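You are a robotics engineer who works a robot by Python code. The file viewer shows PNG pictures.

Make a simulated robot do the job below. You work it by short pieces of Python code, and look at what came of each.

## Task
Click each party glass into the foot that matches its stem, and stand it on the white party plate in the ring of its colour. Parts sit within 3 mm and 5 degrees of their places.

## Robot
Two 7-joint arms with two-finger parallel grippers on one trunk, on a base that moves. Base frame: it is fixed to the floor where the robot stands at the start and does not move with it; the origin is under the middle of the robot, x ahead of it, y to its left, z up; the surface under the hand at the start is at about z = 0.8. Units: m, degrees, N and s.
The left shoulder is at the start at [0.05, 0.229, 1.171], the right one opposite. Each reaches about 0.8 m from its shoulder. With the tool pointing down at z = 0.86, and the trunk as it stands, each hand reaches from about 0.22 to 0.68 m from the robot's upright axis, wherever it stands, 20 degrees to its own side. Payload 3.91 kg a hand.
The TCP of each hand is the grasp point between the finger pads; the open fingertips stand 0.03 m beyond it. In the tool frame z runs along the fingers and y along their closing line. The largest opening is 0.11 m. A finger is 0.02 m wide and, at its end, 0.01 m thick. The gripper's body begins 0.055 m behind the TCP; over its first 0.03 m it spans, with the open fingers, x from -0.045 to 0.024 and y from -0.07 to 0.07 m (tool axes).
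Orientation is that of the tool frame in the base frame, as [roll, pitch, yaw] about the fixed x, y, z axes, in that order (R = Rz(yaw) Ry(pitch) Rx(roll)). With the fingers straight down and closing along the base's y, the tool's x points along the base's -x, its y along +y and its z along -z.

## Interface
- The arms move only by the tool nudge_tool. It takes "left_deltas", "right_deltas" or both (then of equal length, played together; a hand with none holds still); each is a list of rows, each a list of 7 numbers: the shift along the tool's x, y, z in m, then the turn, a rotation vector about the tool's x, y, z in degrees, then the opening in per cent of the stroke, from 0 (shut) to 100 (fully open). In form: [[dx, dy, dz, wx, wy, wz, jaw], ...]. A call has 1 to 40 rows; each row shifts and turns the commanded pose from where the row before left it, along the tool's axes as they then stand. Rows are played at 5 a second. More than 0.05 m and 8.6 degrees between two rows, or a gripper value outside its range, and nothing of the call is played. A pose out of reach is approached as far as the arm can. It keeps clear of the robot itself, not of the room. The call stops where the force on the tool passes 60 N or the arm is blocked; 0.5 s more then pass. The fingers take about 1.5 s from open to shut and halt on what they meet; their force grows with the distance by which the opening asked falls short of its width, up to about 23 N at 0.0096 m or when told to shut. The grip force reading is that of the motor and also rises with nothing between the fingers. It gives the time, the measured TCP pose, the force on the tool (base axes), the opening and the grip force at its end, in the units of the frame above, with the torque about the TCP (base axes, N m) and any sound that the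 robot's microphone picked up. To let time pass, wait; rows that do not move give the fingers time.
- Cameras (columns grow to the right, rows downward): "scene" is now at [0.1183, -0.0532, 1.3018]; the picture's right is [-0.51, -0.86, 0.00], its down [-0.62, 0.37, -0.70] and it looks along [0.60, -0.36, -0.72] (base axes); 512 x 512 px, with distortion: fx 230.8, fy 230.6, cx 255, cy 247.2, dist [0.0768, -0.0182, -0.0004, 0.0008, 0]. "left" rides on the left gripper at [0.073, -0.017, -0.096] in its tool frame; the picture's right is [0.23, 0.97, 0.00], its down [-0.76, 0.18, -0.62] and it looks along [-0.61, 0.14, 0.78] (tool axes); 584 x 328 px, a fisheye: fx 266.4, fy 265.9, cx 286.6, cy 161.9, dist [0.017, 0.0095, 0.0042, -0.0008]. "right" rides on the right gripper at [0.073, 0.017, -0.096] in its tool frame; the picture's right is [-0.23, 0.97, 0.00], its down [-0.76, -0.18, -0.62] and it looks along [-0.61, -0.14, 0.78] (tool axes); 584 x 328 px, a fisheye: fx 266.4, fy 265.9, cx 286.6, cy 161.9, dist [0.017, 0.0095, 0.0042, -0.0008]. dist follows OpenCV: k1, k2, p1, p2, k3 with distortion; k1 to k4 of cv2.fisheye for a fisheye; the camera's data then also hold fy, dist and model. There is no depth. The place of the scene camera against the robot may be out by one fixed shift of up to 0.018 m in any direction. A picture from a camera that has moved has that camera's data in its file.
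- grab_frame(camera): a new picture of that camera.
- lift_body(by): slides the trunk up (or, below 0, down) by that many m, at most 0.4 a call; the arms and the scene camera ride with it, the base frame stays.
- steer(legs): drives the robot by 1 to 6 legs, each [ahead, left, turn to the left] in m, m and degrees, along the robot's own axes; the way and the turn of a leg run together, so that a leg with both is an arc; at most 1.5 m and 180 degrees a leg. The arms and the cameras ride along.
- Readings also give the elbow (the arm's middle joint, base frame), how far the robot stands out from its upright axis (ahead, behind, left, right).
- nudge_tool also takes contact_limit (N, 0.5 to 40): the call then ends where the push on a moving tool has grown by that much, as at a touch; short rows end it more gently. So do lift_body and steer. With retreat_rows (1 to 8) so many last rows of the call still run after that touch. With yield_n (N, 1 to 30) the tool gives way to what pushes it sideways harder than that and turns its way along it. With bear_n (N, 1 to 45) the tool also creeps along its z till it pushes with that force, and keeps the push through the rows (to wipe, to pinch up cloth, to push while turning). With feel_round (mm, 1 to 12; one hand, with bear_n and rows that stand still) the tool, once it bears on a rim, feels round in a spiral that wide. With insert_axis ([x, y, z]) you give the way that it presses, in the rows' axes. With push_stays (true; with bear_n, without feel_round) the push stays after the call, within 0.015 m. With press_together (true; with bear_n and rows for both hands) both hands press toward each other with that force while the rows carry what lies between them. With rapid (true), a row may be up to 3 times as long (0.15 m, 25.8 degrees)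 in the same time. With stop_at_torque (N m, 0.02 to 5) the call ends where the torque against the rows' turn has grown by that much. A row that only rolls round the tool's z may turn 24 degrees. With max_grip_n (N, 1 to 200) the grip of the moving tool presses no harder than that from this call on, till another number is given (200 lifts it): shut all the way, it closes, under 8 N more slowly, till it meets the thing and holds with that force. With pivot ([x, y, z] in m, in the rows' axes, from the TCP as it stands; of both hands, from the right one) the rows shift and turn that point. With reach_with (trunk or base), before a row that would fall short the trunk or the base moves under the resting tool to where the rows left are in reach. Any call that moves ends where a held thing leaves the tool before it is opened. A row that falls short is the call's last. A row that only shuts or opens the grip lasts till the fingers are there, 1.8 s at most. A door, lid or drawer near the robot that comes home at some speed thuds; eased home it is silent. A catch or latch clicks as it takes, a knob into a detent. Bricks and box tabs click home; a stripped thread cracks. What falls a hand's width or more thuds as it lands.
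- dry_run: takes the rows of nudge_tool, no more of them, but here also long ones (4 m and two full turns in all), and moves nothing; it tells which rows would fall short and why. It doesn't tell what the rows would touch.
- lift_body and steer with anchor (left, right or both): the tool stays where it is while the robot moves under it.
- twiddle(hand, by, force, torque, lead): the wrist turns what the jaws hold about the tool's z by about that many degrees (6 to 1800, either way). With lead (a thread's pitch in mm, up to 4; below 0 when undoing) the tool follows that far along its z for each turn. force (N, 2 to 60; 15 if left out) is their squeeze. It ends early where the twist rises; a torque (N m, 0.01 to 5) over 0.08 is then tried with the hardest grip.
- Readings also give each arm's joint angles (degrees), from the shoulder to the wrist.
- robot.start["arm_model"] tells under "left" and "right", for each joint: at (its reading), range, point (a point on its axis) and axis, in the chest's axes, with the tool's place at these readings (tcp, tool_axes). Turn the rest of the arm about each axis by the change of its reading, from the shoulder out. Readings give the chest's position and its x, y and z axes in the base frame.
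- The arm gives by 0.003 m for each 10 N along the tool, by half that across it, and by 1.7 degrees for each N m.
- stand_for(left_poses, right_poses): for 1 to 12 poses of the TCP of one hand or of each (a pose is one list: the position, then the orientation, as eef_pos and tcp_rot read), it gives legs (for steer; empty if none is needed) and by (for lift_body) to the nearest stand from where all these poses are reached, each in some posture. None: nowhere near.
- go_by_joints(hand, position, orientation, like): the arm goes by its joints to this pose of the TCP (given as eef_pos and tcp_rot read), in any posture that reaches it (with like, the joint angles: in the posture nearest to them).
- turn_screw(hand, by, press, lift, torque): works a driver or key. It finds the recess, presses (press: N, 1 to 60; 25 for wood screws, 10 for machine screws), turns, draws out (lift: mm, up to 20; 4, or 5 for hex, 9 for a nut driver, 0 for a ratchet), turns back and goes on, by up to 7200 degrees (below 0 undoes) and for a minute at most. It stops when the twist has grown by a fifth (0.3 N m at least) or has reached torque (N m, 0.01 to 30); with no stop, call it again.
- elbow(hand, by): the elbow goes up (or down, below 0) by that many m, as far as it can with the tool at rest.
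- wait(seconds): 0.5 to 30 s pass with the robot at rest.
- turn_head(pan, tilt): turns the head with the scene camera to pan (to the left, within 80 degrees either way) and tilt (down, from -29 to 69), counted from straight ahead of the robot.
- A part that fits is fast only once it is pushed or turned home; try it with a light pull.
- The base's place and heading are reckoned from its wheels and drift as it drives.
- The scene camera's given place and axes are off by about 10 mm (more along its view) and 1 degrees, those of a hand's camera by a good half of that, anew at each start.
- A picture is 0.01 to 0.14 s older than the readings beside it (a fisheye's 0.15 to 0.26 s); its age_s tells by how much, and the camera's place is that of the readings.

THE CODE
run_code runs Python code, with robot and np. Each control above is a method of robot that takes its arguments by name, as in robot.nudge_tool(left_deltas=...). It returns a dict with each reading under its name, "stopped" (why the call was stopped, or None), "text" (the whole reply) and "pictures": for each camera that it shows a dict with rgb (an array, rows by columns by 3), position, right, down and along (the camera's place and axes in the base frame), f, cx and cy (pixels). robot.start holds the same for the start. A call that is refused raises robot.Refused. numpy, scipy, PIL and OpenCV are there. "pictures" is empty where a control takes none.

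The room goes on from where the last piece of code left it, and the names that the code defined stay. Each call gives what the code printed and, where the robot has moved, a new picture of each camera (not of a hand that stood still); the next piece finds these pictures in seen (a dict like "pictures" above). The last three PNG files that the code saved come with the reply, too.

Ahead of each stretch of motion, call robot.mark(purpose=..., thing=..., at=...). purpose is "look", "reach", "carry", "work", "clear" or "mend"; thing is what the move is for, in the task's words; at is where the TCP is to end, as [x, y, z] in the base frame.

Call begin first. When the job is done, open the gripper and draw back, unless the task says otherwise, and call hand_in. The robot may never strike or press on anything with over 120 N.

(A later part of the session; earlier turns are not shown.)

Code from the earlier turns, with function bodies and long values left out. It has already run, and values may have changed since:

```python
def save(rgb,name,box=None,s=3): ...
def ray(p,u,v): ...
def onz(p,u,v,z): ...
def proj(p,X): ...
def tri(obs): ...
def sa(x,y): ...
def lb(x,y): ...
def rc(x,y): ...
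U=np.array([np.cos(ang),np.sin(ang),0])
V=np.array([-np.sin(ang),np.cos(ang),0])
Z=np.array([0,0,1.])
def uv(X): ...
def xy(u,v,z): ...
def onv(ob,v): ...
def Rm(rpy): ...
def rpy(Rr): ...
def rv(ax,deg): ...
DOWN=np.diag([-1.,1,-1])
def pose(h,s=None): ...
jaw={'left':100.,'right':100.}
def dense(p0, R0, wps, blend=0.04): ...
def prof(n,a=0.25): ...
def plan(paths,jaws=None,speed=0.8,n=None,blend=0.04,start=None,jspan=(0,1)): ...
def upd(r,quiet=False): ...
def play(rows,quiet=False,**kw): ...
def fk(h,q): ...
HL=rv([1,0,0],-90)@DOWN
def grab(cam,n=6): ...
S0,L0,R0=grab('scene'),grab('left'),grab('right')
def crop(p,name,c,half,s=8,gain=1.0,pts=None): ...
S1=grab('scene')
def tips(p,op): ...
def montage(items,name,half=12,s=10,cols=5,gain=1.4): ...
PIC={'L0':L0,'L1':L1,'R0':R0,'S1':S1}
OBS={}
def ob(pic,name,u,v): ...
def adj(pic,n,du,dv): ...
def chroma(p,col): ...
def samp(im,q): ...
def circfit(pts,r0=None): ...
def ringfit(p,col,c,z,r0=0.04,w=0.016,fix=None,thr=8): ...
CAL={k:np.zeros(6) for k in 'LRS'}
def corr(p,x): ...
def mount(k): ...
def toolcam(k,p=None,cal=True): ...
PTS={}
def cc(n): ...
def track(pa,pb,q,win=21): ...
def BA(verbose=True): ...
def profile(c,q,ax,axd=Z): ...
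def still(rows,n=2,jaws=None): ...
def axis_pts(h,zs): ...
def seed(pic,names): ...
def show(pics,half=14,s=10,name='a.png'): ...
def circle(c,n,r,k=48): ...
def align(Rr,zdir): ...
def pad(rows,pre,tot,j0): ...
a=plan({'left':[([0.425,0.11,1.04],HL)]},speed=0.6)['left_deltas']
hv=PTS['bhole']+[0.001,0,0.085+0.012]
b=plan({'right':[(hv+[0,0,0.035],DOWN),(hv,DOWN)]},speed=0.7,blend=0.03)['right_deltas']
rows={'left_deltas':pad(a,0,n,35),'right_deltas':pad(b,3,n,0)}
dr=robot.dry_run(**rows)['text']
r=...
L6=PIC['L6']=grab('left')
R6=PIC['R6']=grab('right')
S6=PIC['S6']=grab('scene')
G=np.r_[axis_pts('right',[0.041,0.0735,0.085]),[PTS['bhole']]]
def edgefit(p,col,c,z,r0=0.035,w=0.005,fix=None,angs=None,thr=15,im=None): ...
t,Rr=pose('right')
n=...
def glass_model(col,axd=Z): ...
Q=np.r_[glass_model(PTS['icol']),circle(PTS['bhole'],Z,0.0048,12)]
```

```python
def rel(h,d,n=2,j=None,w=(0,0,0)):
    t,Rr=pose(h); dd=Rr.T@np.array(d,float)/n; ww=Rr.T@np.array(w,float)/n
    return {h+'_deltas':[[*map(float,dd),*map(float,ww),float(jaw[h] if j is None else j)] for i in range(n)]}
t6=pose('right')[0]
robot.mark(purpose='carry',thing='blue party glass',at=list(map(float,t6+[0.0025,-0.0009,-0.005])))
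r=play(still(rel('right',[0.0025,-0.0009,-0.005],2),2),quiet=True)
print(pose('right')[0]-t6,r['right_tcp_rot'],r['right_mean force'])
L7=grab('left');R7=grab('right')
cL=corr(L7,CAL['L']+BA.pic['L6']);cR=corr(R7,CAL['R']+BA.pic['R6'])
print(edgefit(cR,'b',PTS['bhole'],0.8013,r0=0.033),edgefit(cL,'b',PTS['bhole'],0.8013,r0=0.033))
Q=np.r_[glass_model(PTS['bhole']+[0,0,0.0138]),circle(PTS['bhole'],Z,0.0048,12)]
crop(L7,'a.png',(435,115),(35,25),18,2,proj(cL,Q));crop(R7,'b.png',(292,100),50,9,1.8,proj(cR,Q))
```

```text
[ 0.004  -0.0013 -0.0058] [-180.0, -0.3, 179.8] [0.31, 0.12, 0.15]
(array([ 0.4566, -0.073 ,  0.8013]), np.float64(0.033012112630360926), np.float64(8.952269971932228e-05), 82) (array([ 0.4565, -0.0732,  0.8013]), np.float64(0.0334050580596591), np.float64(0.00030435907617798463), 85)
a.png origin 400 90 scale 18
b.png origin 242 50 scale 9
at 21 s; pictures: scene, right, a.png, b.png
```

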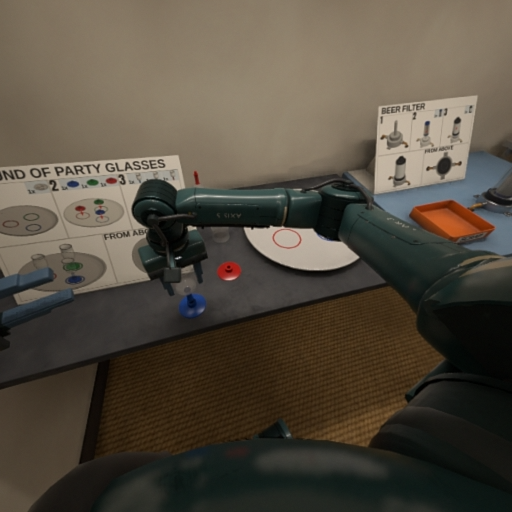

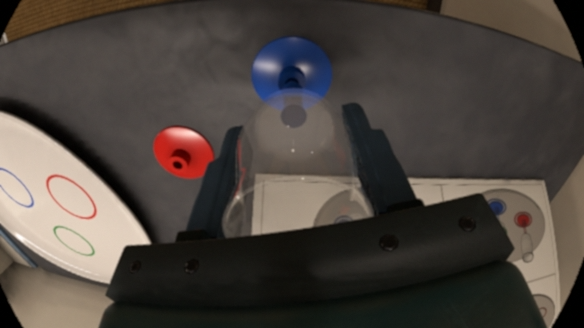

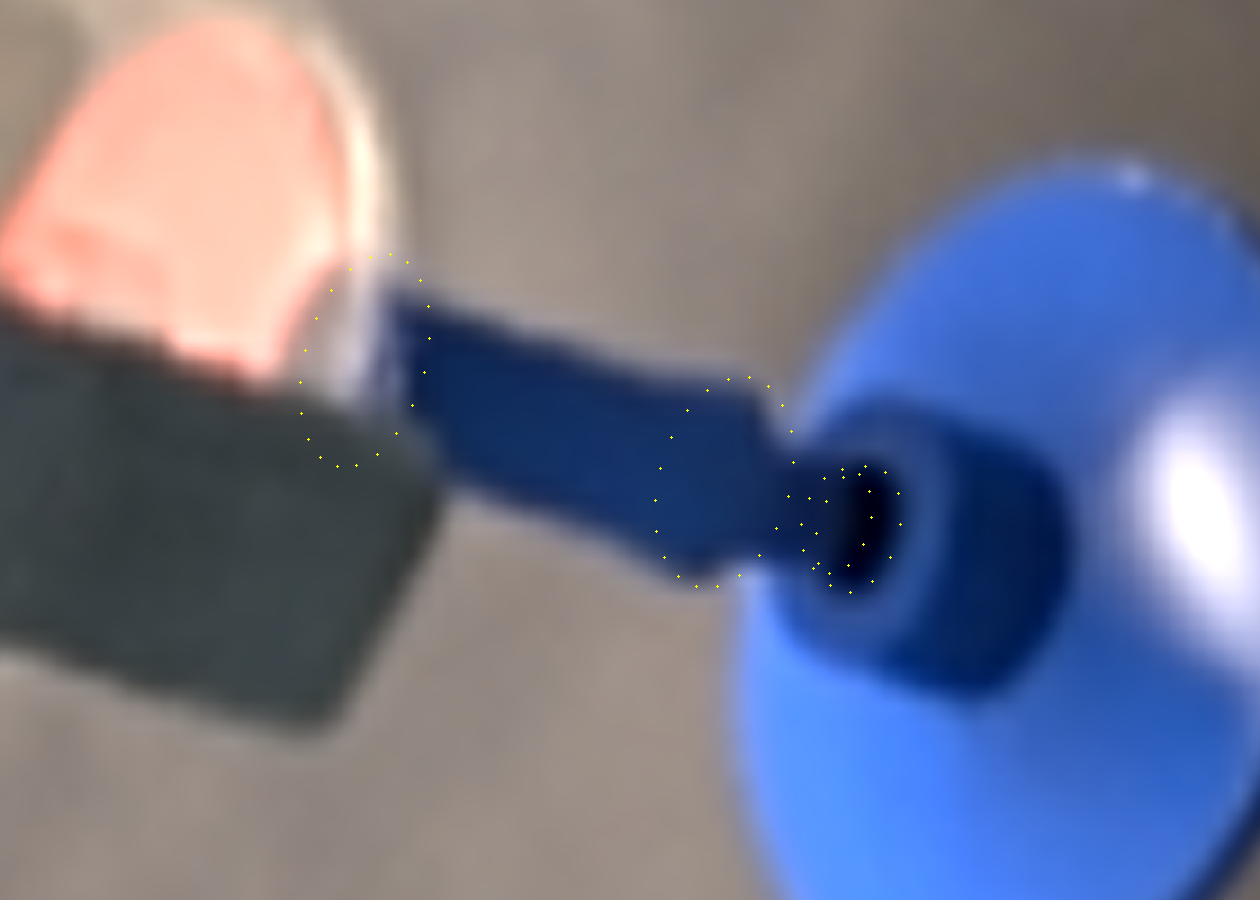

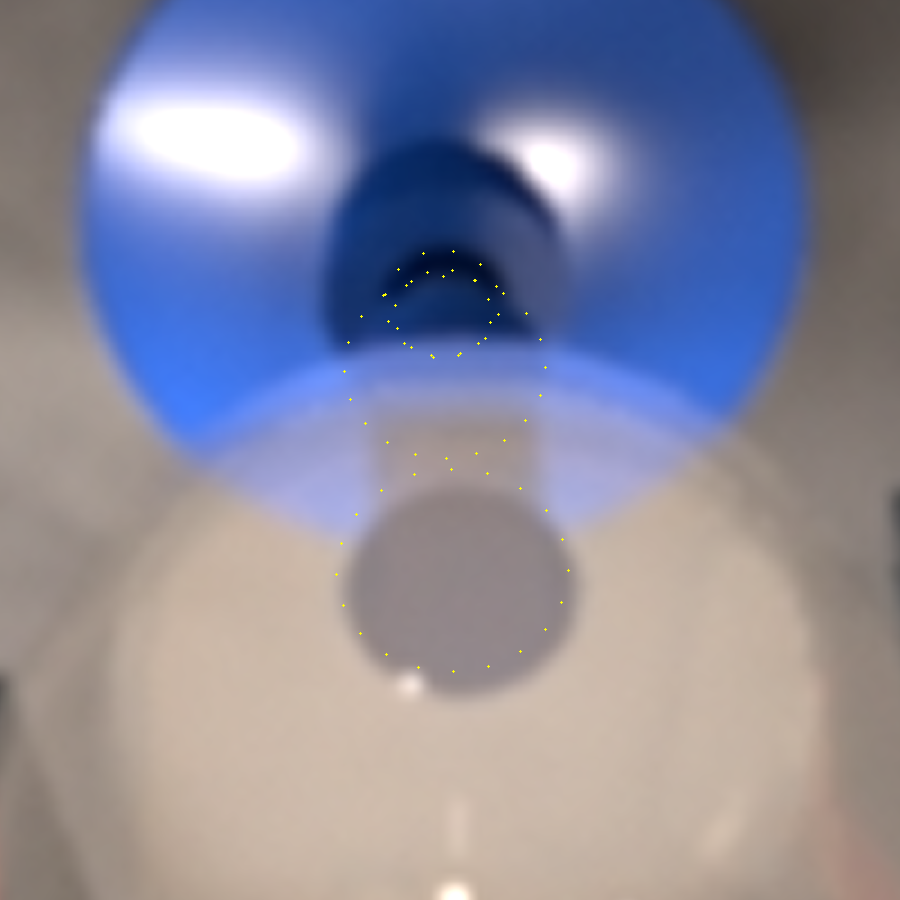

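```python
t7=pose('right')[0]
robot.mark(purpose='work',thing='blue party glass into its foot',at=list(map(float,t7+[0,0,-0.014])))
r=play(rel('right',[0,0,-0.019],10),contact_limit=16)
print(pose('right')[0]-t7)
L8=grab('left');R8=grab('right')
cR=corr(R8,CAL['R']+BA.pic['R6'])
Q=np.r_[glass_model(PTS['bhole'])]
crop(L8,'a.png',(420,110),(60,40),11,2,proj(cL,Q));crop(R8,'b.png',(292,90),60,7,1.8,proj(cR,Q))
```

```text
clock: 23.3
left_eef_pos: [0.4258, 0.1084, 1.0394]
left_tcp_rot: [-89.9, 0.1, 179.9]
left_wrist_force: [-0.6, -0.3, 0.8]
left_ft_torque: [0.0, -0.01, -0.01]
left_gripper_width: 0.0384
left_grasp_force: 0.0
left_joint angles: [27.6, 45.4, -30.3, 104.6, -45.0, 58.6, -164.2]
left_elbow: [0.17, 0.4418, 0.9795]
right_eef_pos: [0.4588, -0.0739, 0.8964]
right_tcp_rot: [179.9, 0.0, 179.8]
right_wrist_force: [-1.8, -1.9, 10.3]
right_ft_torque: [-0.02, -0.03, -0.01]
right_gripper_width: 0.0533
right_grasp_force: 18.4
right_joint angles: [68.7, 24.6, -77.4, 93.8, -109.0, 94.4, -113.5]
right_elbow: [0.3197, -0.3411, 1.0711]
right joints allow a turn about the tool's z of: [300.0, -60.0]
trunk travel left (down, up): [-0.391, 0.112]
robot x, y, heading: [0.0018, 0.0027, 0.2]
stands out: [0.504, 0.295, 0.517, 0.404]
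chest position: [-0.0006, 0.0015, 1.1702]
chest axes: [[1.0, -0.0001, 0.0009], [0.0001, 1.0, 0.0], [-0.0009, 0.0, 1.0]]
head pan, tilt: [-30.9, 45.8]
heard: snap
[-0.0004  0.0006 -0.0141]
a.png origin 360 70 scale 11
b.png origin 232 30 scale 7
at 23 s; pictures: scene, right, a.png, b.png
```

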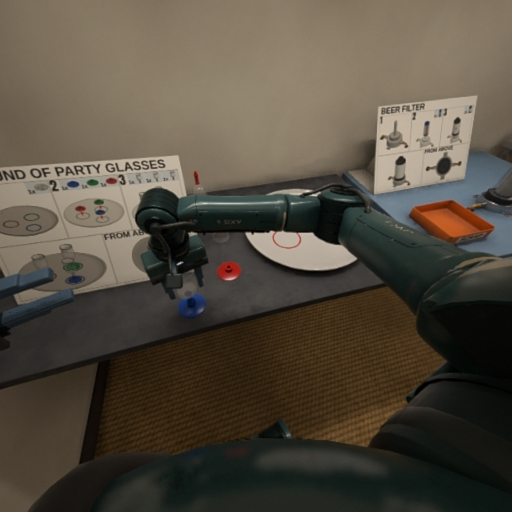

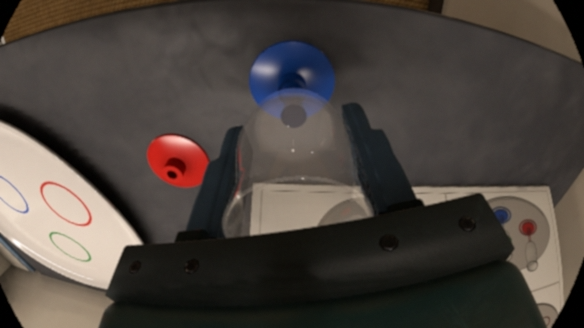

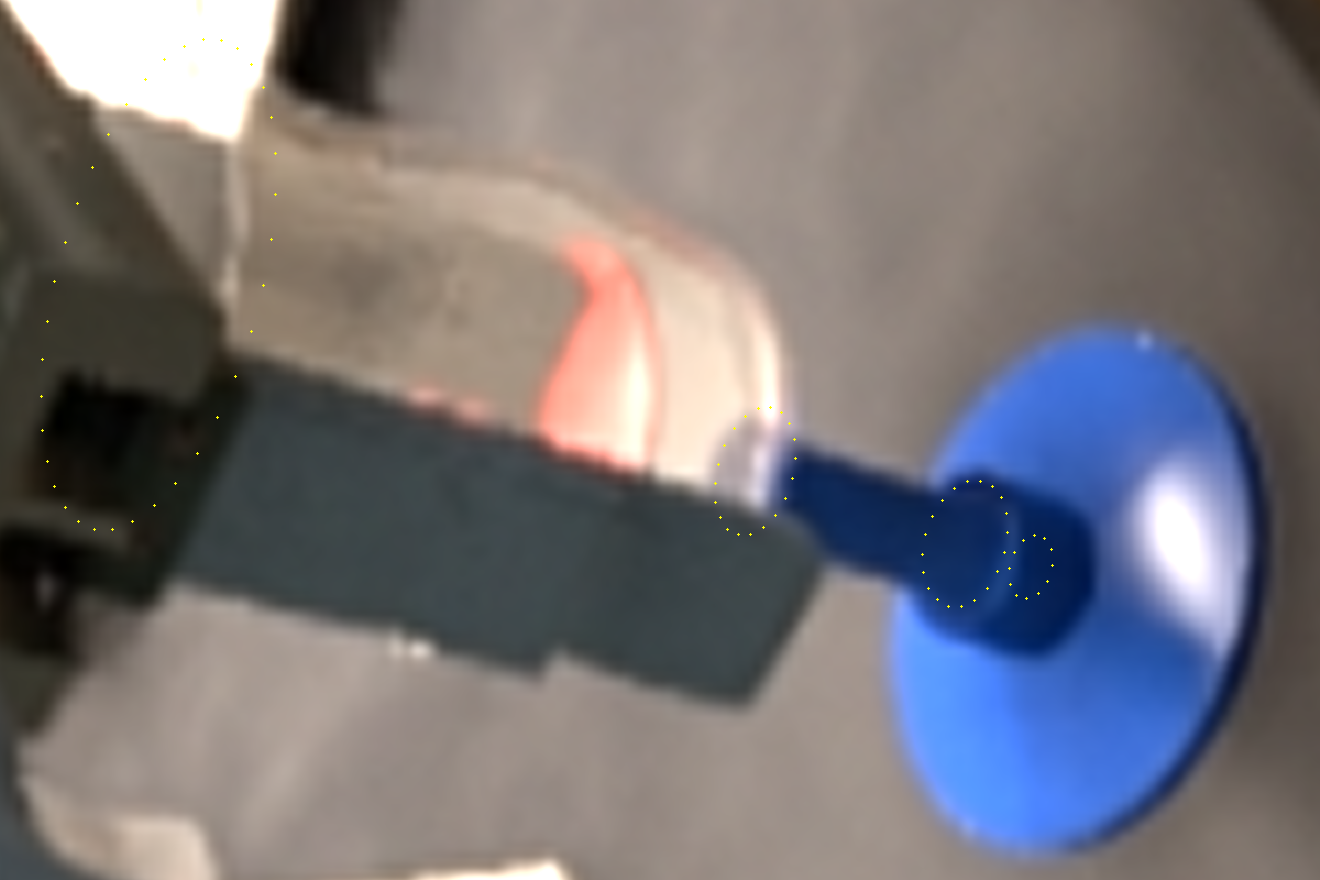

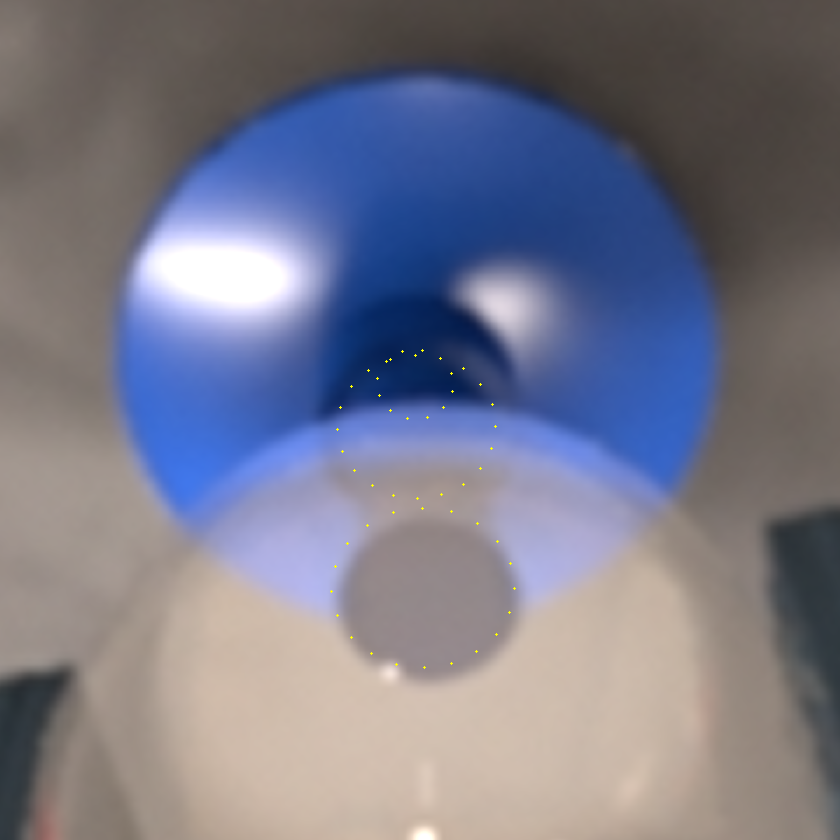

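```python
t8=pose('right')[0]
robot.mark(purpose='work',thing='blue party glass (light pull)',at=list(map(float,t8+[0,0,0.02])))
r=play(still(rel('right',[0,0,0.025],3),1),quiet=True); print(r['right_eef_pos'],r['right_wrist_force'],r.get('heard'))
R9=grab('right',3)
def footinhand(p,k,col,z=0.095):
    c=toolcam(k,p); return edgefit(c,col,[0,0],z,r0=0.033,angs=np.arange(-125,126,4))
f8,f9=footinhand(R8,'R','b'),footinhand(R9,'R','b'); print(f8,f9)
if abs(f8[1]-f9[1])<0.0004:
    t=pose('right')[0]; hv=np.array([*PTS['bring'][:2],0.912])+[0.001,0,0]
    rows=plan({'right':[([t[0],t[1]-0.02,0.96],DOWN),([hv[0],hv[1]+0.02,0.96],DOWN),(hv,DOWN)]},speed=0.7,blend=0.04)
    dr=robot.dry_run(**rows)['text']; print(dr)
    if 'every row' in dr:
        robot.mark(purpose='carry',thing='blue party glass',at=list(map(float,hv)))
        r=play(still(rows,2))
        R10=PIC['R10']=grab('right'); S10=grab('scene')
        crop(R10,'a.png',(292,90),80,6,1.2)
```

```text
[0.4584, -0.0741, 0.9173] [0.0, -0.1, 0.0] None
(array([ 0.0012, -0.0005,  0.095 ]), np.float64(0.03289293547193086), np.float64(6.848504127100058e-05), 63) (array([ 0.0011, -0.0004,  0.095 ]), np.float64(0.032910032429975825), np.float64(8.64956149646337e-05), 63)
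right hand would fall short: row 16, 17, 18, 19, 20 (row 16: joint 7 at its end (1 is at the shoulder); short by 0.02 m and 0.0 degrees; another posture of the arm reaches the last pose; with reach_with the robot looks for a place from which the rows are in reach)
at 24 s; pictures: scene, right
```

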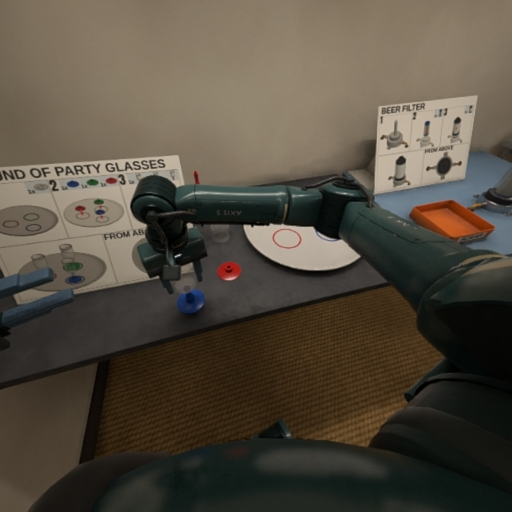

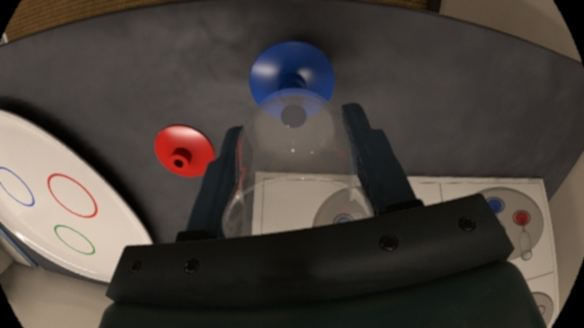

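```python
RY=rv(Z,-35)@DOWN
t=pose('right')[0]; hv=np.array([*PTS['bring'][:2],0.912])-RY@np.array([0.0011,-0.0004,0])
rows=plan({'right':[([t[0],t[1]-0.02,0.955],DOWN),([hv[0],hv[1]+0.02,0.955],RY),(hv,RY)]},speed=0.7,blend=0.04)
dr=robot.dry_run(**rows)['text']; print(dr)
if 'every row' in dr:
    robot.mark(purpose='carry',thing='blue party glass',at=list(map(float,hv)))
    r=play(still(rows,2))
    R10=PIC['R10']=grab('right'); S10=grab('scene')
    crop(R10,'a.png',(292,90),80,6,1.2)
```

```text
every row is in reach
clock: 29.0
left_eef_pos: [0.4264, 0.1077, 1.0398]
left_tcp_rot: [-89.9, 0.1, 179.9]
left_wrist_force: [-0.4, 0.3, 0.4]
left_mean force: [-0.12, 0.05, -0.09]
left_ft_torque: [-0.02, -0.02, 0.0]
left_gripper_width: 0.0384
left_grasp_force: 0.1
left_joint angles: [27.6, 45.4, -30.3, 104.5, -45.0, 58.6, -164.2]
left_elbow: [0.1689, 0.4451, 0.9787]
right_eef_pos: [0.4885, -0.5574, 0.9128]
right_tcp_rot: [-179.8, 0.2, 145.2]
right_wrist_force: [1.0, 0.2, 0.8]
right_mean force: [-0.33, -0.37, 0.13]
right_ft_torque: [-0.04, -0.01, 0.0]
right_gripper_width: 0.0533
right_grasp_force: 18.4
right_joint angles: [67.3, 63.8, -66.3, 58.4, -100.2, 87.4, -152.6]
right_elbow: [0.1954, -0.5004, 1.12]
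right joints allow a turn about the tool's z of: [320.0, -20.0]
trunk travel left (down, up): [-0.391, 0.112]
robot x, y, heading: [0.0018, 0.0027, 0.2]
stands out: [0.541, 0.295, 0.517, 0.617]
chest position: [0.001, 0.0, 1.1709]
chest axes: [[1.0, 0.0, 0.0], [0.0, 1.0, 0.0], [0.0, 0.0, 1.0]]
head pan, tilt: [-30.9, 45.8]
a.png origin 212 10 scale 6
at 29 s; pictures: scene, right, a.png
```

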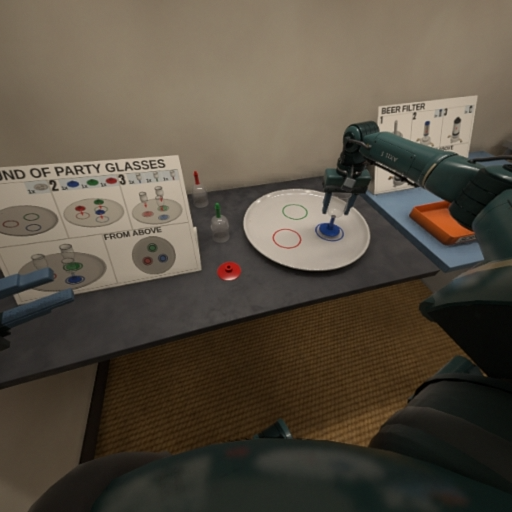

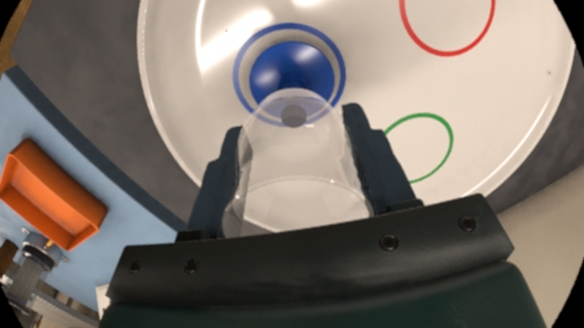

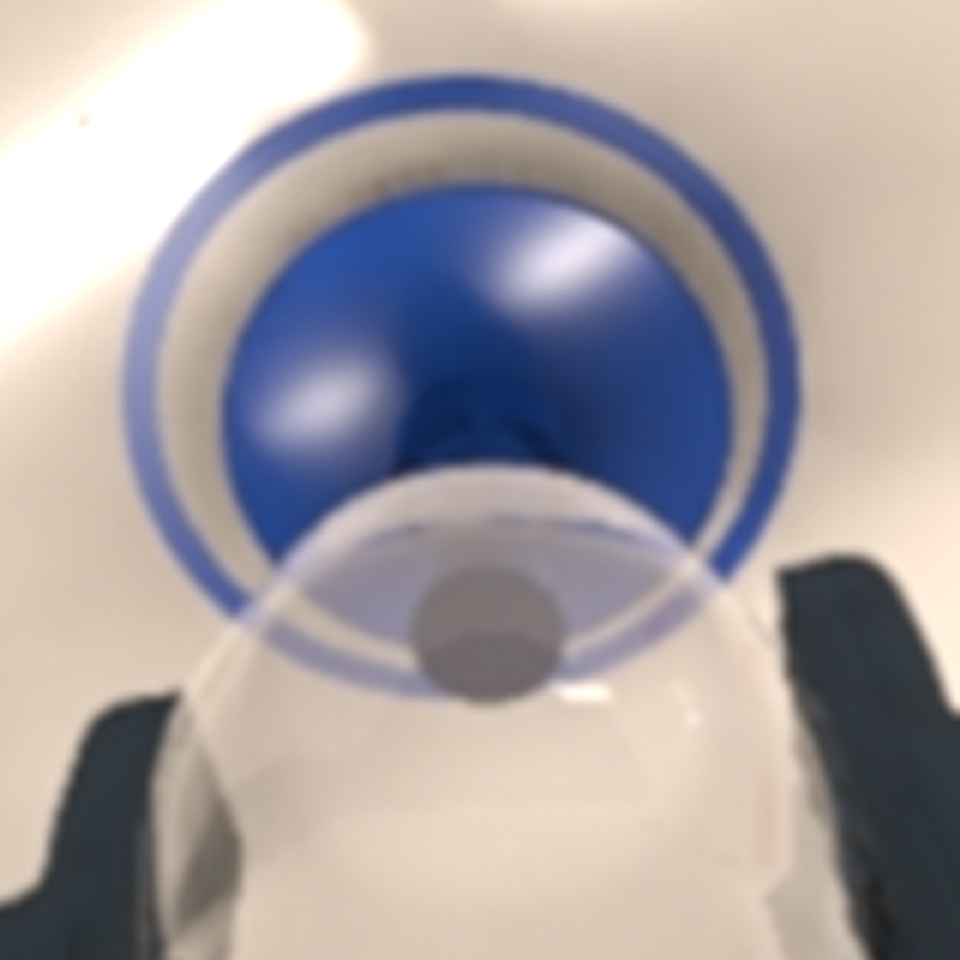

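```python
def ring_vs_foot(p,k,col,zr,zf,show=True):
    # in tool axes; depth of each circle from its known radius
    c=toolcam(k,p); im=-p['rgbf'][...,{'r':1,'g':0,'b':0}[col]].astype(np.float32).copy(); out=[];Q=[]
    for z,r0,w,sg,rk in ((zr,0.045,0.0035,1,None),(zf,0.033,0.003,1,None)):
        X,rad,e,n=edgefit(c,col,[0.001,0],z,r0=r0,w=w,angs=np.arange(-120,121,4),im=im,thr=20)
        X,rad,e,n=edgefit(c,col,X,z,r0=rad,w=0.0022,angs=np.arange(-120,121,4),im=im,thr=20); out.append((X,rad,e,n)); Q.append(edgefit.pts)
    X,rad,e,n=edgefit(c,col,out[0][0],zr,r0=0.041,w=0.002,angs=np.arange(-120,121,4),im=-im,thr=15); out.append((X,rad,e,n)); Q.append(edgefit.pts)
    for nm,o in zip(('ring outer','foot','ring inner'),out): print(nm,o)
    if show: crop(p,'a.png',(292,85),70,6,1.1,proj(c,np.concatenate(Q)))
    return out
o=ring_vs_foot(R10,'R','b',0.9128-0.8048,0.0955)
for n in ('rring','gring'): print(n,ringfit(corr(R10,CAL['R']),n[0],PTS[n],0.8048,r0=0.043,w=0.01),PTS[n])
```

```text
ring outer (array([-0.0004, -0.0026,  0.108 ]), np.float64(0.04592023053018462), np.float64(4.555791775118917e-05), 61)
foot (array([ 0.001 , -0.0002,  0.0955]), np.float64(0.032643059275516625), np.float64(7.197031171728846e-05), 53)
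ring inner (array([-0.0005, -0.0025,  0.108 ]), np.float64(0.0413350974291329), np.float64(4.021005376070308e-05), 61)
a.png origin 222 15 scale 6
rring (array([ 0.5318, -0.4194,  0.8048]), np.float64(0.04340192686425492), np.float64(2.2980598688757126e-05), 47) [ 0.5324 -0.418   0.8044]
gring (array([ 0.6314, -0.5278,  0.8048]), np.float64(0.04348290458970441), np.float64(3.4364985849230645e-05), 56) [ 0.632  -0.5267  0.8045]
at 29 s; pictures: a.png
```

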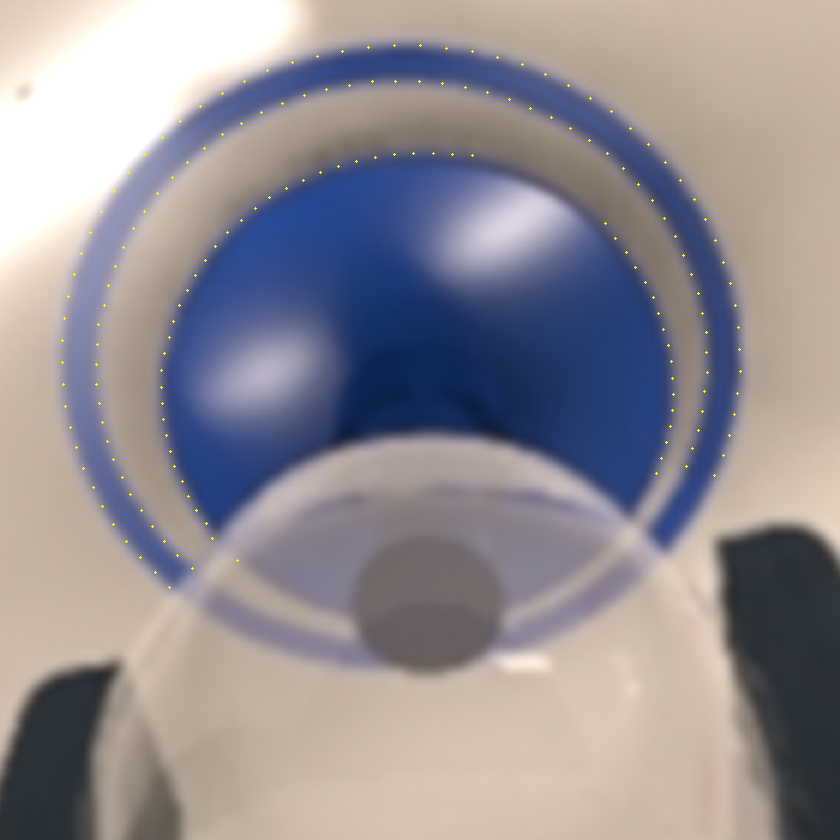

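```python
t10,Rr=pose('right')
robot.mark(purpose='carry',thing='blue party glass',at=list(map(float,t10+Rr@[-0.0014,-0.0023,0.012])))
rows={'right_deltas':[[-0.0007,-0.00115,0.003,0,0,0,0]]*2+[[0,0,0.0015,0,0,0,0]]*7}
r=play(rows,contact_limit=2.5); print(pose('right')[0]-t10)
R11=grab('right')
o=ring_vs_foot(R11,'R','b',0.097,0.0955)
```

```text
clock: 30.9
left_eef_pos: [0.4263, 0.1078, 1.0397]
left_tcp_rot: [-89.8, 0.0, 179.9]
left_wrist_force: [0.1, -0.1, -0.4]
left_ft_torque: [-0.03, 0.01, 0.04]
left_gripper_width: 0.0384
left_grasp_force: 0.0
left_joint angles: [27.6, 45.4, -30.3, 104.5, -45.0, 58.6, -164.2]
left_elbow: [0.1689, 0.4451, 0.9787]
right_eef_pos: [0.4892, -0.5601, 0.9021]
right_tcp_rot: [-179.9, 0.3, 145.2]
right_wrist_force: [1.7, -0.1, 2.1]
right_ft_torque: [0.0, -0.03, 0.0]
right_gripper_width: 0.0533
right_grasp_force: 18.6
right_joint angles: [66.4, 63.4, -66.4, 57.2, -100.1, 86.1, -153.3]
right_elbow: [0.1971, -0.496, 1.1156]
right joints allow a turn about the tool's z of: [320.0, -20.0]
trunk travel left (down, up): [-0.391, 0.112]
robot x, y, heading: [0.0018, 0.0027, 0.2]
stands out: [0.541, 0.295, 0.517, 0.619]
chest position: [0.001, 0.0001, 1.1709]
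chest axes: [[1.0, 0.0, 0.0001], [0.0, 1.0, -0.0001], [-0.0001, 0.0001, 1.0]]
head pan, tilt: [-30.9, 45.8]
stopped in row 7 (right hand): the force on the tool changed by as much as was asked; the commanded pose now lies on the row's line, as far along as the tool got
[ 0.0007 -0.0027 -0.0107]
ring outer (array([ 0.0019, -0.0005,  0.097 ]), np.float64(0.04548773441746931), np.float64(5.834737936563639e-05), 61)
foot (array([ 0.0011, -0.0001,  0.0955]), np.float64(0.03266913658157884), np.float64(9.622423272897043e-05), 56)
ring inner (array([ 0.0019, -0.0005,  0.097 ]), np.float64(0.04094239147857276), np.float64(7.203125461714699e-05), 61)
a.png origin 222 15 scale 6
at 31 s; pictures: scene, right, a.png
```

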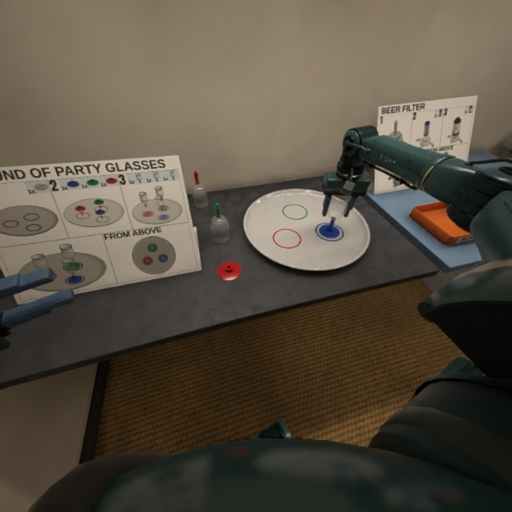

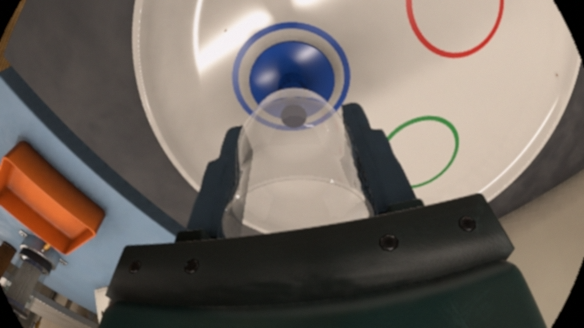

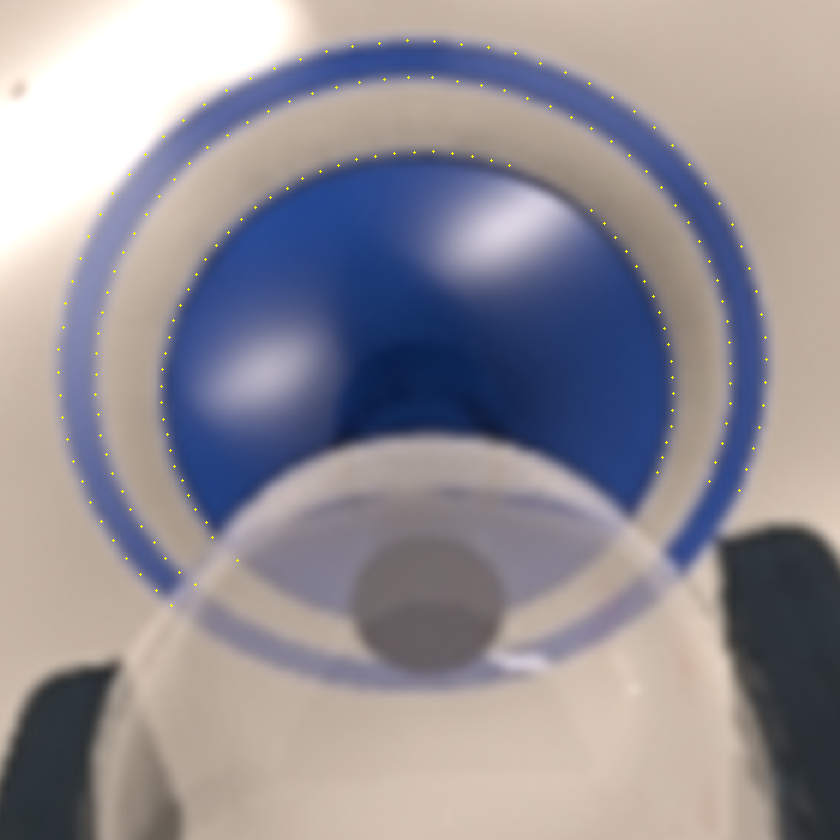

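```python
cS=corr(S0,CAL['S'])
RED=onz(cS,165+29.9,163+8.3,0.928); print('red tip',RED,uv(RED),'rim',onz(cS,165+35.6,163+39.8,0.8), 'green',uv(PTS['gtip']))
print('wall',uv(onz(cS,*sa(1300,225)[1:],0.8)),uv(onz(cS,*sa(945,270)[1:],0.8)))
print('card top left',uv(tri([(cc('R0'),*rc(1122,1060)[1:]),(cc('R4'),170+650/4,670/4)])[0]),uv(PTS['cBR']),uv(PTS['cBL']),uv(PTS['tcorner']))
def TR(yaw,tilt): return rv(Z,yaw)@rv([0,1,0],-tilt)@DOWN
t,Rr=pose('right')
jaw0=jaw['right']; jaw['right']=75
rows=plan({'right':[(t+[0,0,0.11],Rr),([0.60,-0.38,1.09],TR(20,35))]},{'right':35},speed=0.65,blend=0.02,jspan=(0.5,1)); jaw['right']=jaw0
dr=robot.dry_run(**rows)['text']; print(dr)
if 'every row' in dr:
    robot.mark(purpose='clear',thing='blue party glass',at=[0.60,-0.38,1.09])
    rows['right_deltas']=[[0,0,0,0,0,0,75]]+rows['right_deltas']
    r=play(still(rows,2))
    R12=PIC['R12']=grab('right');S12=grab('scene')
    crop(R12,'a.png',(400,120),(180,120),4,1.5)
```

```text
red tip [ 0.8533 -0.2534  0.928 ] [ 0.8898 -0.0248  0.928 ] rim [ 0.8561 -0.253   0.8   ] green [ 0.6893 -0.0648  0.9285]
wall [ 0.9617 -0.278   0.8   ] [0.9657 0.0142 0.8   ]
card top left [0.7137 0.4152 1.0652] [0.563  0.0129 0.8041] [0.5697 0.4288 0.8078] [0.3959 0.5201 0.7973]
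right hand would fall short: row 16, 17, 18 (row 16: joint 7 at its end (1 is at the shoulder); short by 0.014 m and 4.0 degrees; another posture of the arm reaches the last pose; with reach_with the robot looks for a place from which the rows are in reach)
at 31 s; pictures: scene
```

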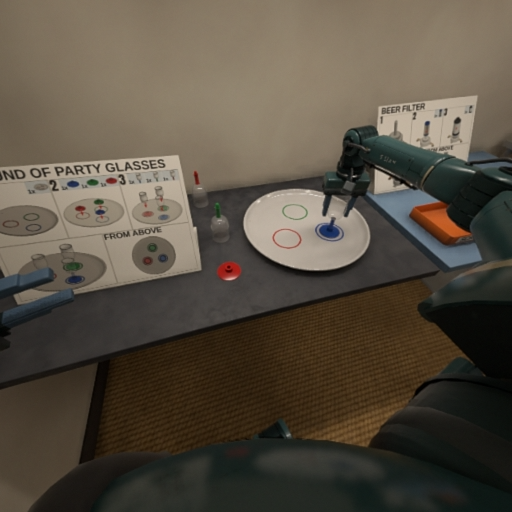

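```python
t,Rr=pose('right')
jaw0=jaw['right']; jaw['right']=75
rows=plan({'right':[(t+[0,0,0.11],Rr),([0.62,-0.32,1.08],TR(8,25))]},{'right':35},speed=0.65,blend=0.02,jspan=(0.5,1)); jaw['right']=jaw0
dr=robot.dry_run(**rows)['text']; print(dr); print(plan.poses['right'][0][:10])
if 'every row' in dr:
    robot.mark(purpose='clear',thing='blue party glass',at=[0.62,-0.32,1.08])
    rows['right_deltas']=[[0,0,0,0,0,0,75]]+rows['right_deltas']
    r=play(still(rows,2))
    R12=PIC['R12']=grab('right');S12=grab('scene')
    crop(R12,'a.png',(400,120),(180,120),4,1.5)
```

```text
every row is in reach
[[ 0.4892 -0.5601  0.9021]
 [ 0.4892 -0.5601  0.9058]
 [ 0.4892 -0.5601  0.9168]
 [ 0.4892 -0.5601  0.9351]
 [ 0.4892 -0.5601  0.9606]
 [ 0.4892 -0.5601  0.9915]
 [ 0.4945 -0.5503  1.0137]
 [ 0.5082 -0.5253  1.0219]
 [ 0.5224 -0.4992  1.0293]
 [ 0.5366 -0.4731  1.0367]]
clock: 35.4
left_eef_pos: [0.4264, 0.1077, 1.0398]
left_tcp_rot: [-89.9, 0.1, 179.9]
left_wrist_force: [-0.5, -0.7, -0.5]
left_mean force: [0.08, 0.05, -0.26]
left_ft_torque: [0.0, 0.0, 0.0]
left_gripper_width: 0.0384
left_grasp_force: 0.1
left_joint angles: [27.6, 45.4, -30.3, 104.5, -45.0, 58.6, -164.2]
left_elbow: [0.1689, 0.4451, 0.9787]
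right_eef_pos: [0.6201, -0.32, 1.081]
right_tcp_rot: [179.7, 24.5, -172.5]
right_wrist_force: [0.3, -0.8, 0.0]
right_mean force: [0.83, 0.09, 0.06]
right_ft_torque: [0.02, 0.03, 0.01]
right_gripper_width: 0.0386
right_grasp_force: 0.0
right_joint angles: [83.6, 45.5, -63.1, 74.4, -108.1, 86.5, -162.8]
right_elbow: [0.2788, -0.4385, 1.1574]
right joints allow a turn about the tool's z of: [360.0, -10.0]
trunk travel left (down, up): [-0.391, 0.112]
robot x, y, heading: [0.0018, 0.0027, 0.2]
stands out: [0.645, 0.295, 0.517, 0.507]
chest position: [0.001, 0.0, 1.1709]
chest axes: [[1.0, 0.0, 0.0], [0.0, 1.0, 0.0], [0.0, 0.0, 1.0]]
head pan, tilt: [-30.9, 45.8]
a.png origin 220 0 scale 4
at 35 s; pictures: scene, right, a.png
```

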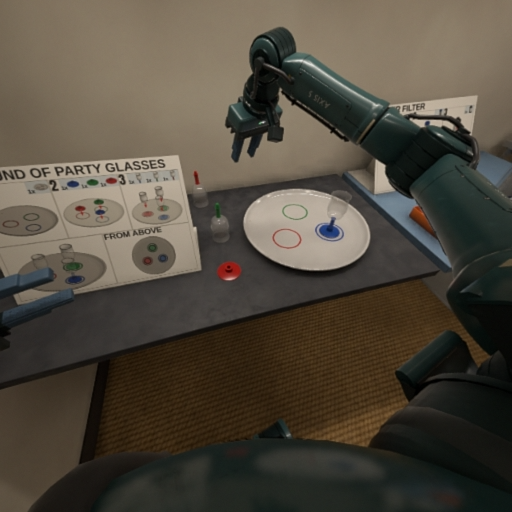

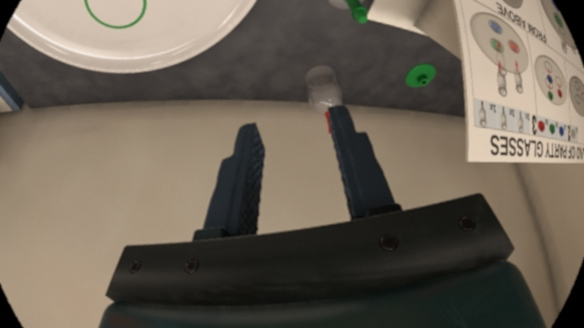

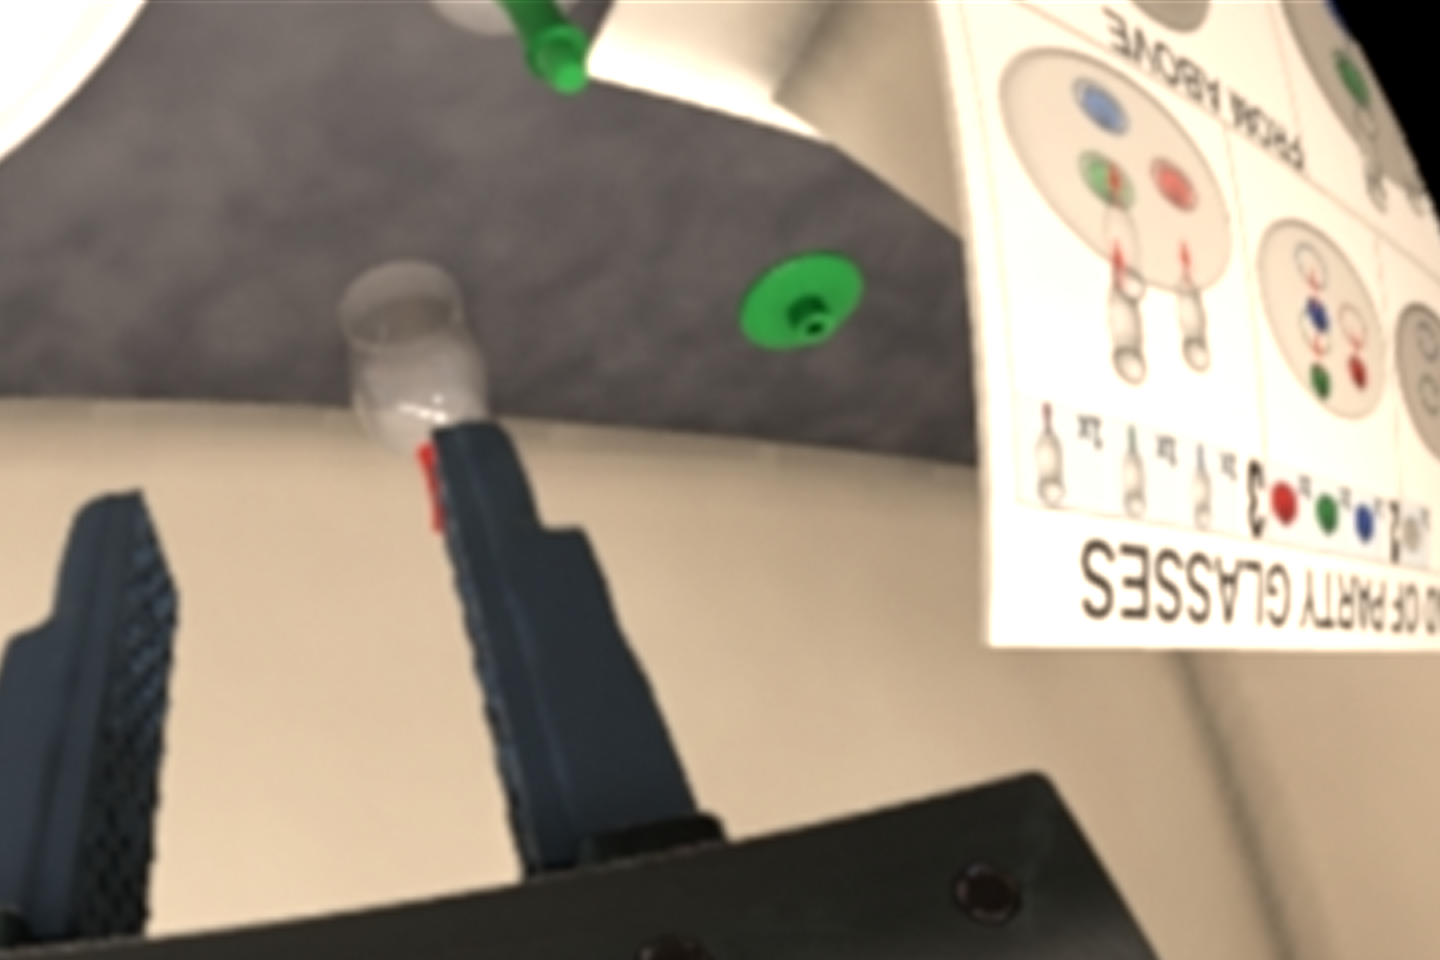

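```python
c=cc('R12')
def r12(x,y): return (c,220+x/4,y/4)
GF=edgefit(c,'g',onz(*r12(802,300),0.8013),0.8013,r0=0.033,thr=10); print(GF,uv(GF[0]),onz(*r12(814,326),0.819)); GF=GF[0]
print('red rim',onz(*r12(400,303),0.801),uv(onz(*r12(400,303),0.801)))
print('gtip',onz(*r12(569,76),0.928),PTS['gtip'])
CTR=tri([r12(990,645),(cS,*sa(892,76)[1:])]); print('card top right',CTR,uv(CTR[0])); CTR=CTR[0]
print('base corner',uv(onz(*r12(588,75),0.803)),'strut',uv(onz(*r12(775,100),0.803)),uv(onz(*r12(830,143),0.803)))
print('wall',[uv(onz(*r12(*q),0.80)) for q in [(0,398),(330,406),(700,433),(975,466)]])
def P6(p,Rr): return [*map(float,p),*map(float,rpy(Rr))]
for nm,kw in dict(Lg=dict(left_poses=[P6([*GF[:2],0.9],DOWN)]),Rg=dict(right_poses=[P6([*GF[:2],0.9],TR(20,0))]),
   both=dict(right_poses=[P6([*GF[:2],0.9],TR(20,0)),P6([0.632,-0.527,0.9],TR(-20,0))],left_poses=[P6([0.649,-0.24,0.915],DOWN)]),
   both2=dict(left_poses=[P6([*GF[:2],0.9],TR(-20,0)),P6([0.632,-0.527,0.9],TR(-20,0))],right_poses=[P6([0.649,-0.24,0.915],DOWN)]),
   red=dict(right_poses=[P6([0.855,-0.253,0.915],TR(10,30))],left_poses=[P6([0.508,-0.199,0.9],DOWN),P6([0.532,-0.418,0.9],DOWN)]),
   red2=dict(left_poses=[P6([0.855,-0.253,0.915],TR(-15,20))],right_poses=[P6([0.508,-0.199,0.9],DOWN),P6([0.532,-0.418,0.9],DOWN)]),
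   far=dict(left_poses=[P6(xy(0.93,-0.1,0.95),TR(-15,0))],right_poses=[P6(xy(0.93,-0.4,0.95),TR(-15,0))]),
   far2=dict(left_poses=[P6(xy(0.85,-0.1,0.95),TR(-15,0))],right_poses=[P6(xy(0.85,-0.4,0.95),TR(-15,0))])).items():
    s=robot.stand_for(**kw); print(nm,s['text'].replace('\n',' '), uv([*s['legs'][0][:2],0]) if s.get('legs') else None)
```

```text
(array([ 0.8686, -0.0495,  0.8013]), np.float64(0.03338069260568957), np.float64(0.00033135202803362407), 90) [0.852  0.1761 0.8013] [ 0.8672 -0.0503  0.819 ]
red rim [ 0.8508 -0.2535  0.801 ] [ 0.8874 -0.0256  0.801 ]
gtip [ 0.6494 -0.2398  0.928 ] [ 0.6492 -0.2403  0.9285]
card top right (array([ 0.6908, -0.1747,  1.0648]), [0.0001, 0.0001]) [0.7125 0.0093 1.0648]
base corner [0.7559 0.0113 0.803 ] strut [0.7467 0.0936 0.803 ] [0.7593 0.1313 0.803 ]
wall [array([ 0.9625, -0.2005,  0.8   ]), array([ 0.9618, -0.0403,  0.8   ]), array([0.9612, 0.1768, 0.8   ]), array([0.9614, 0.4148, 0.8   ])]
Lg legs: [[0.15, -0.075, 0.0], [0.0, 0.0, -60.0]] by: -0.1 [ 0.1643 -0.0338  0.    ]
Rg legs: [[0.225, 0.15, 0.0], [0.0, 0.0, 30.0]] by: 0.0 [0.1787 0.2029 0.    ]
both legs: None by: None None
both2 legs: None by: None None
red legs: [[0.225, -0.15, 0.0], [0.0, 0.0, -15.0]] by: -0.1 [ 0.2561 -0.0869  0.    ]
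red2 legs: [[0.15, -0.225, 0.0], [0.0, 0.0, -30.0]] by: -0.1 [ 0.2029 -0.1787  0.    ]
far legs: None by: None None
far2 legs: [[0.15, -0.375, 0.0], [0.0, 0.0, -15.0]] by: 0.0 [ 0.2416 -0.3236  0.    ]
at 35 s; pictures: scene
```

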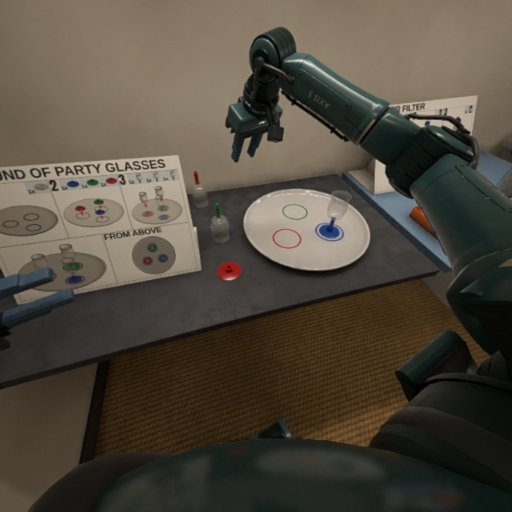

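```python
def box(lo,hi,n=6):
    g=np.stack(np.meshgrid(*[np.linspace(a,b,n) for a,b in zip(lo,hi)]),-1).reshape(-1,3); return g
def hand_pts(h):
    sy=0.017 if h=='right' else -0.017
    cyl=np.concatenate([circle([0,0,z],Z,0.047,16) for z in np.linspace(-0.23,-0.12,6)])
    return np.r_[box([-.045,-.07,-.085],[.024,.07,-.055],8),box([-.045,-.08,-.12],[.03,.08,-.08],8),box([.055,sy-.022,-.13],[.105,sy+.022,-.078]),cyl]
def fing_pts(op): return np.r_[box([-.011,op/2,-.055],[.011,op/2+.015,.03],4),box([-.011,-op/2-.015,-.055],[.011,-op/2,.03],4)]
def d_card(X):
    u,v,z=X@U,X@V,X[:,2]; T=np.array([[0.560,0.80],[0.7135,1.066],[0.72,1.062],[0.757,0.80]])
    q=np.c_[u,z]; ds=[]; inside=np.ones(len(q),bool)
    for i in range(4):
        a,b=T[i],T[(i+1)%4]; e=b-a; s=np.clip((q-a)@e/(e@e),0,1); ds.append(np.linalg.norm(q-a-s[:,None]*e,axis=1)); inside&=(e[0]*(q-a)[:,1]-e[1]*(q-a)[:,0])<0
    d=np.where(inside,0,np.min(ds,0)); return np.hypot(d,np.maximum(0,np.maximum(0.009-v,v-0.43)))
def d_cyl(X,c,r,top): return np.hypot(np.maximum(0,np.hypot(*(X[:,:2]-c[:2]).T)-r),np.maximum(0,X[:,2]-top))
PLATE=(PTS['rring']+PTS['gring']+PTS['bring'])/3; RED=np.array([0.852,-0.2535,0.928])
OBST={'blue':(PTS['bring'],0.03,0.941),'red':(RED,0.03,0.93),'plate':(PLATE,0.21,0.828),'rfoot':(PTS['rhole'],0.033,0.82)}
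def clear(h,ps,Rs,extra=None):
    H=hand_pts(h) if extra is None else np.r_[hand_pts(h),extra]; X=np.concatenate([p+H@Rr.T for p,Rr in zip(ps,Rs)])
    o={'card':d_card(X).min(),'wall':0.961-(X@U).max(),'table':X[:,2].min()-0.8}
    for k,v in OBST.items(): o[k]=d_cyl(X,*v).min()
    return {k:round(float(v),3) for k,v in o.items()}
RG=TR(18,50); A=np.array([0.6493,-0.2400,0.910]); tg=A-0.008*RG[:,2]; pre=tg-0.03*RG[:,2]+[0,0,0.025]
HG=rv([1,0,0],90)@TR(0,50); hg=np.array([0.47,-0.09,1.04])-0.008*HG[:,2]
rows=plan({'right':[(pre,RG),(tg,RG),(tg+[-0.015,-0.01,0.05],RG),(hg,HG)]},speed=0.95,blend=0.0)
print(robot.dry_run(**rows)['text'],clear('right',*plan.poses['right'],fing_pts(0.04)),clear('right',[tg],[RG]))
```

```text
every row is in reach {'card': 0.03, 'wall': 0.236, 'table': 0.102, 'blue': 0.189, 'red': 0.147, 'plate': 0.074, 'rfoot': 0.084} {'card': 0.037, 'wall': 0.25, 'table': 0.085, 'blue': 0.191, 'red': 0.186, 'plate': 0.057, 'rfoot': 0.066}
at 35 s; pictures: scene
```

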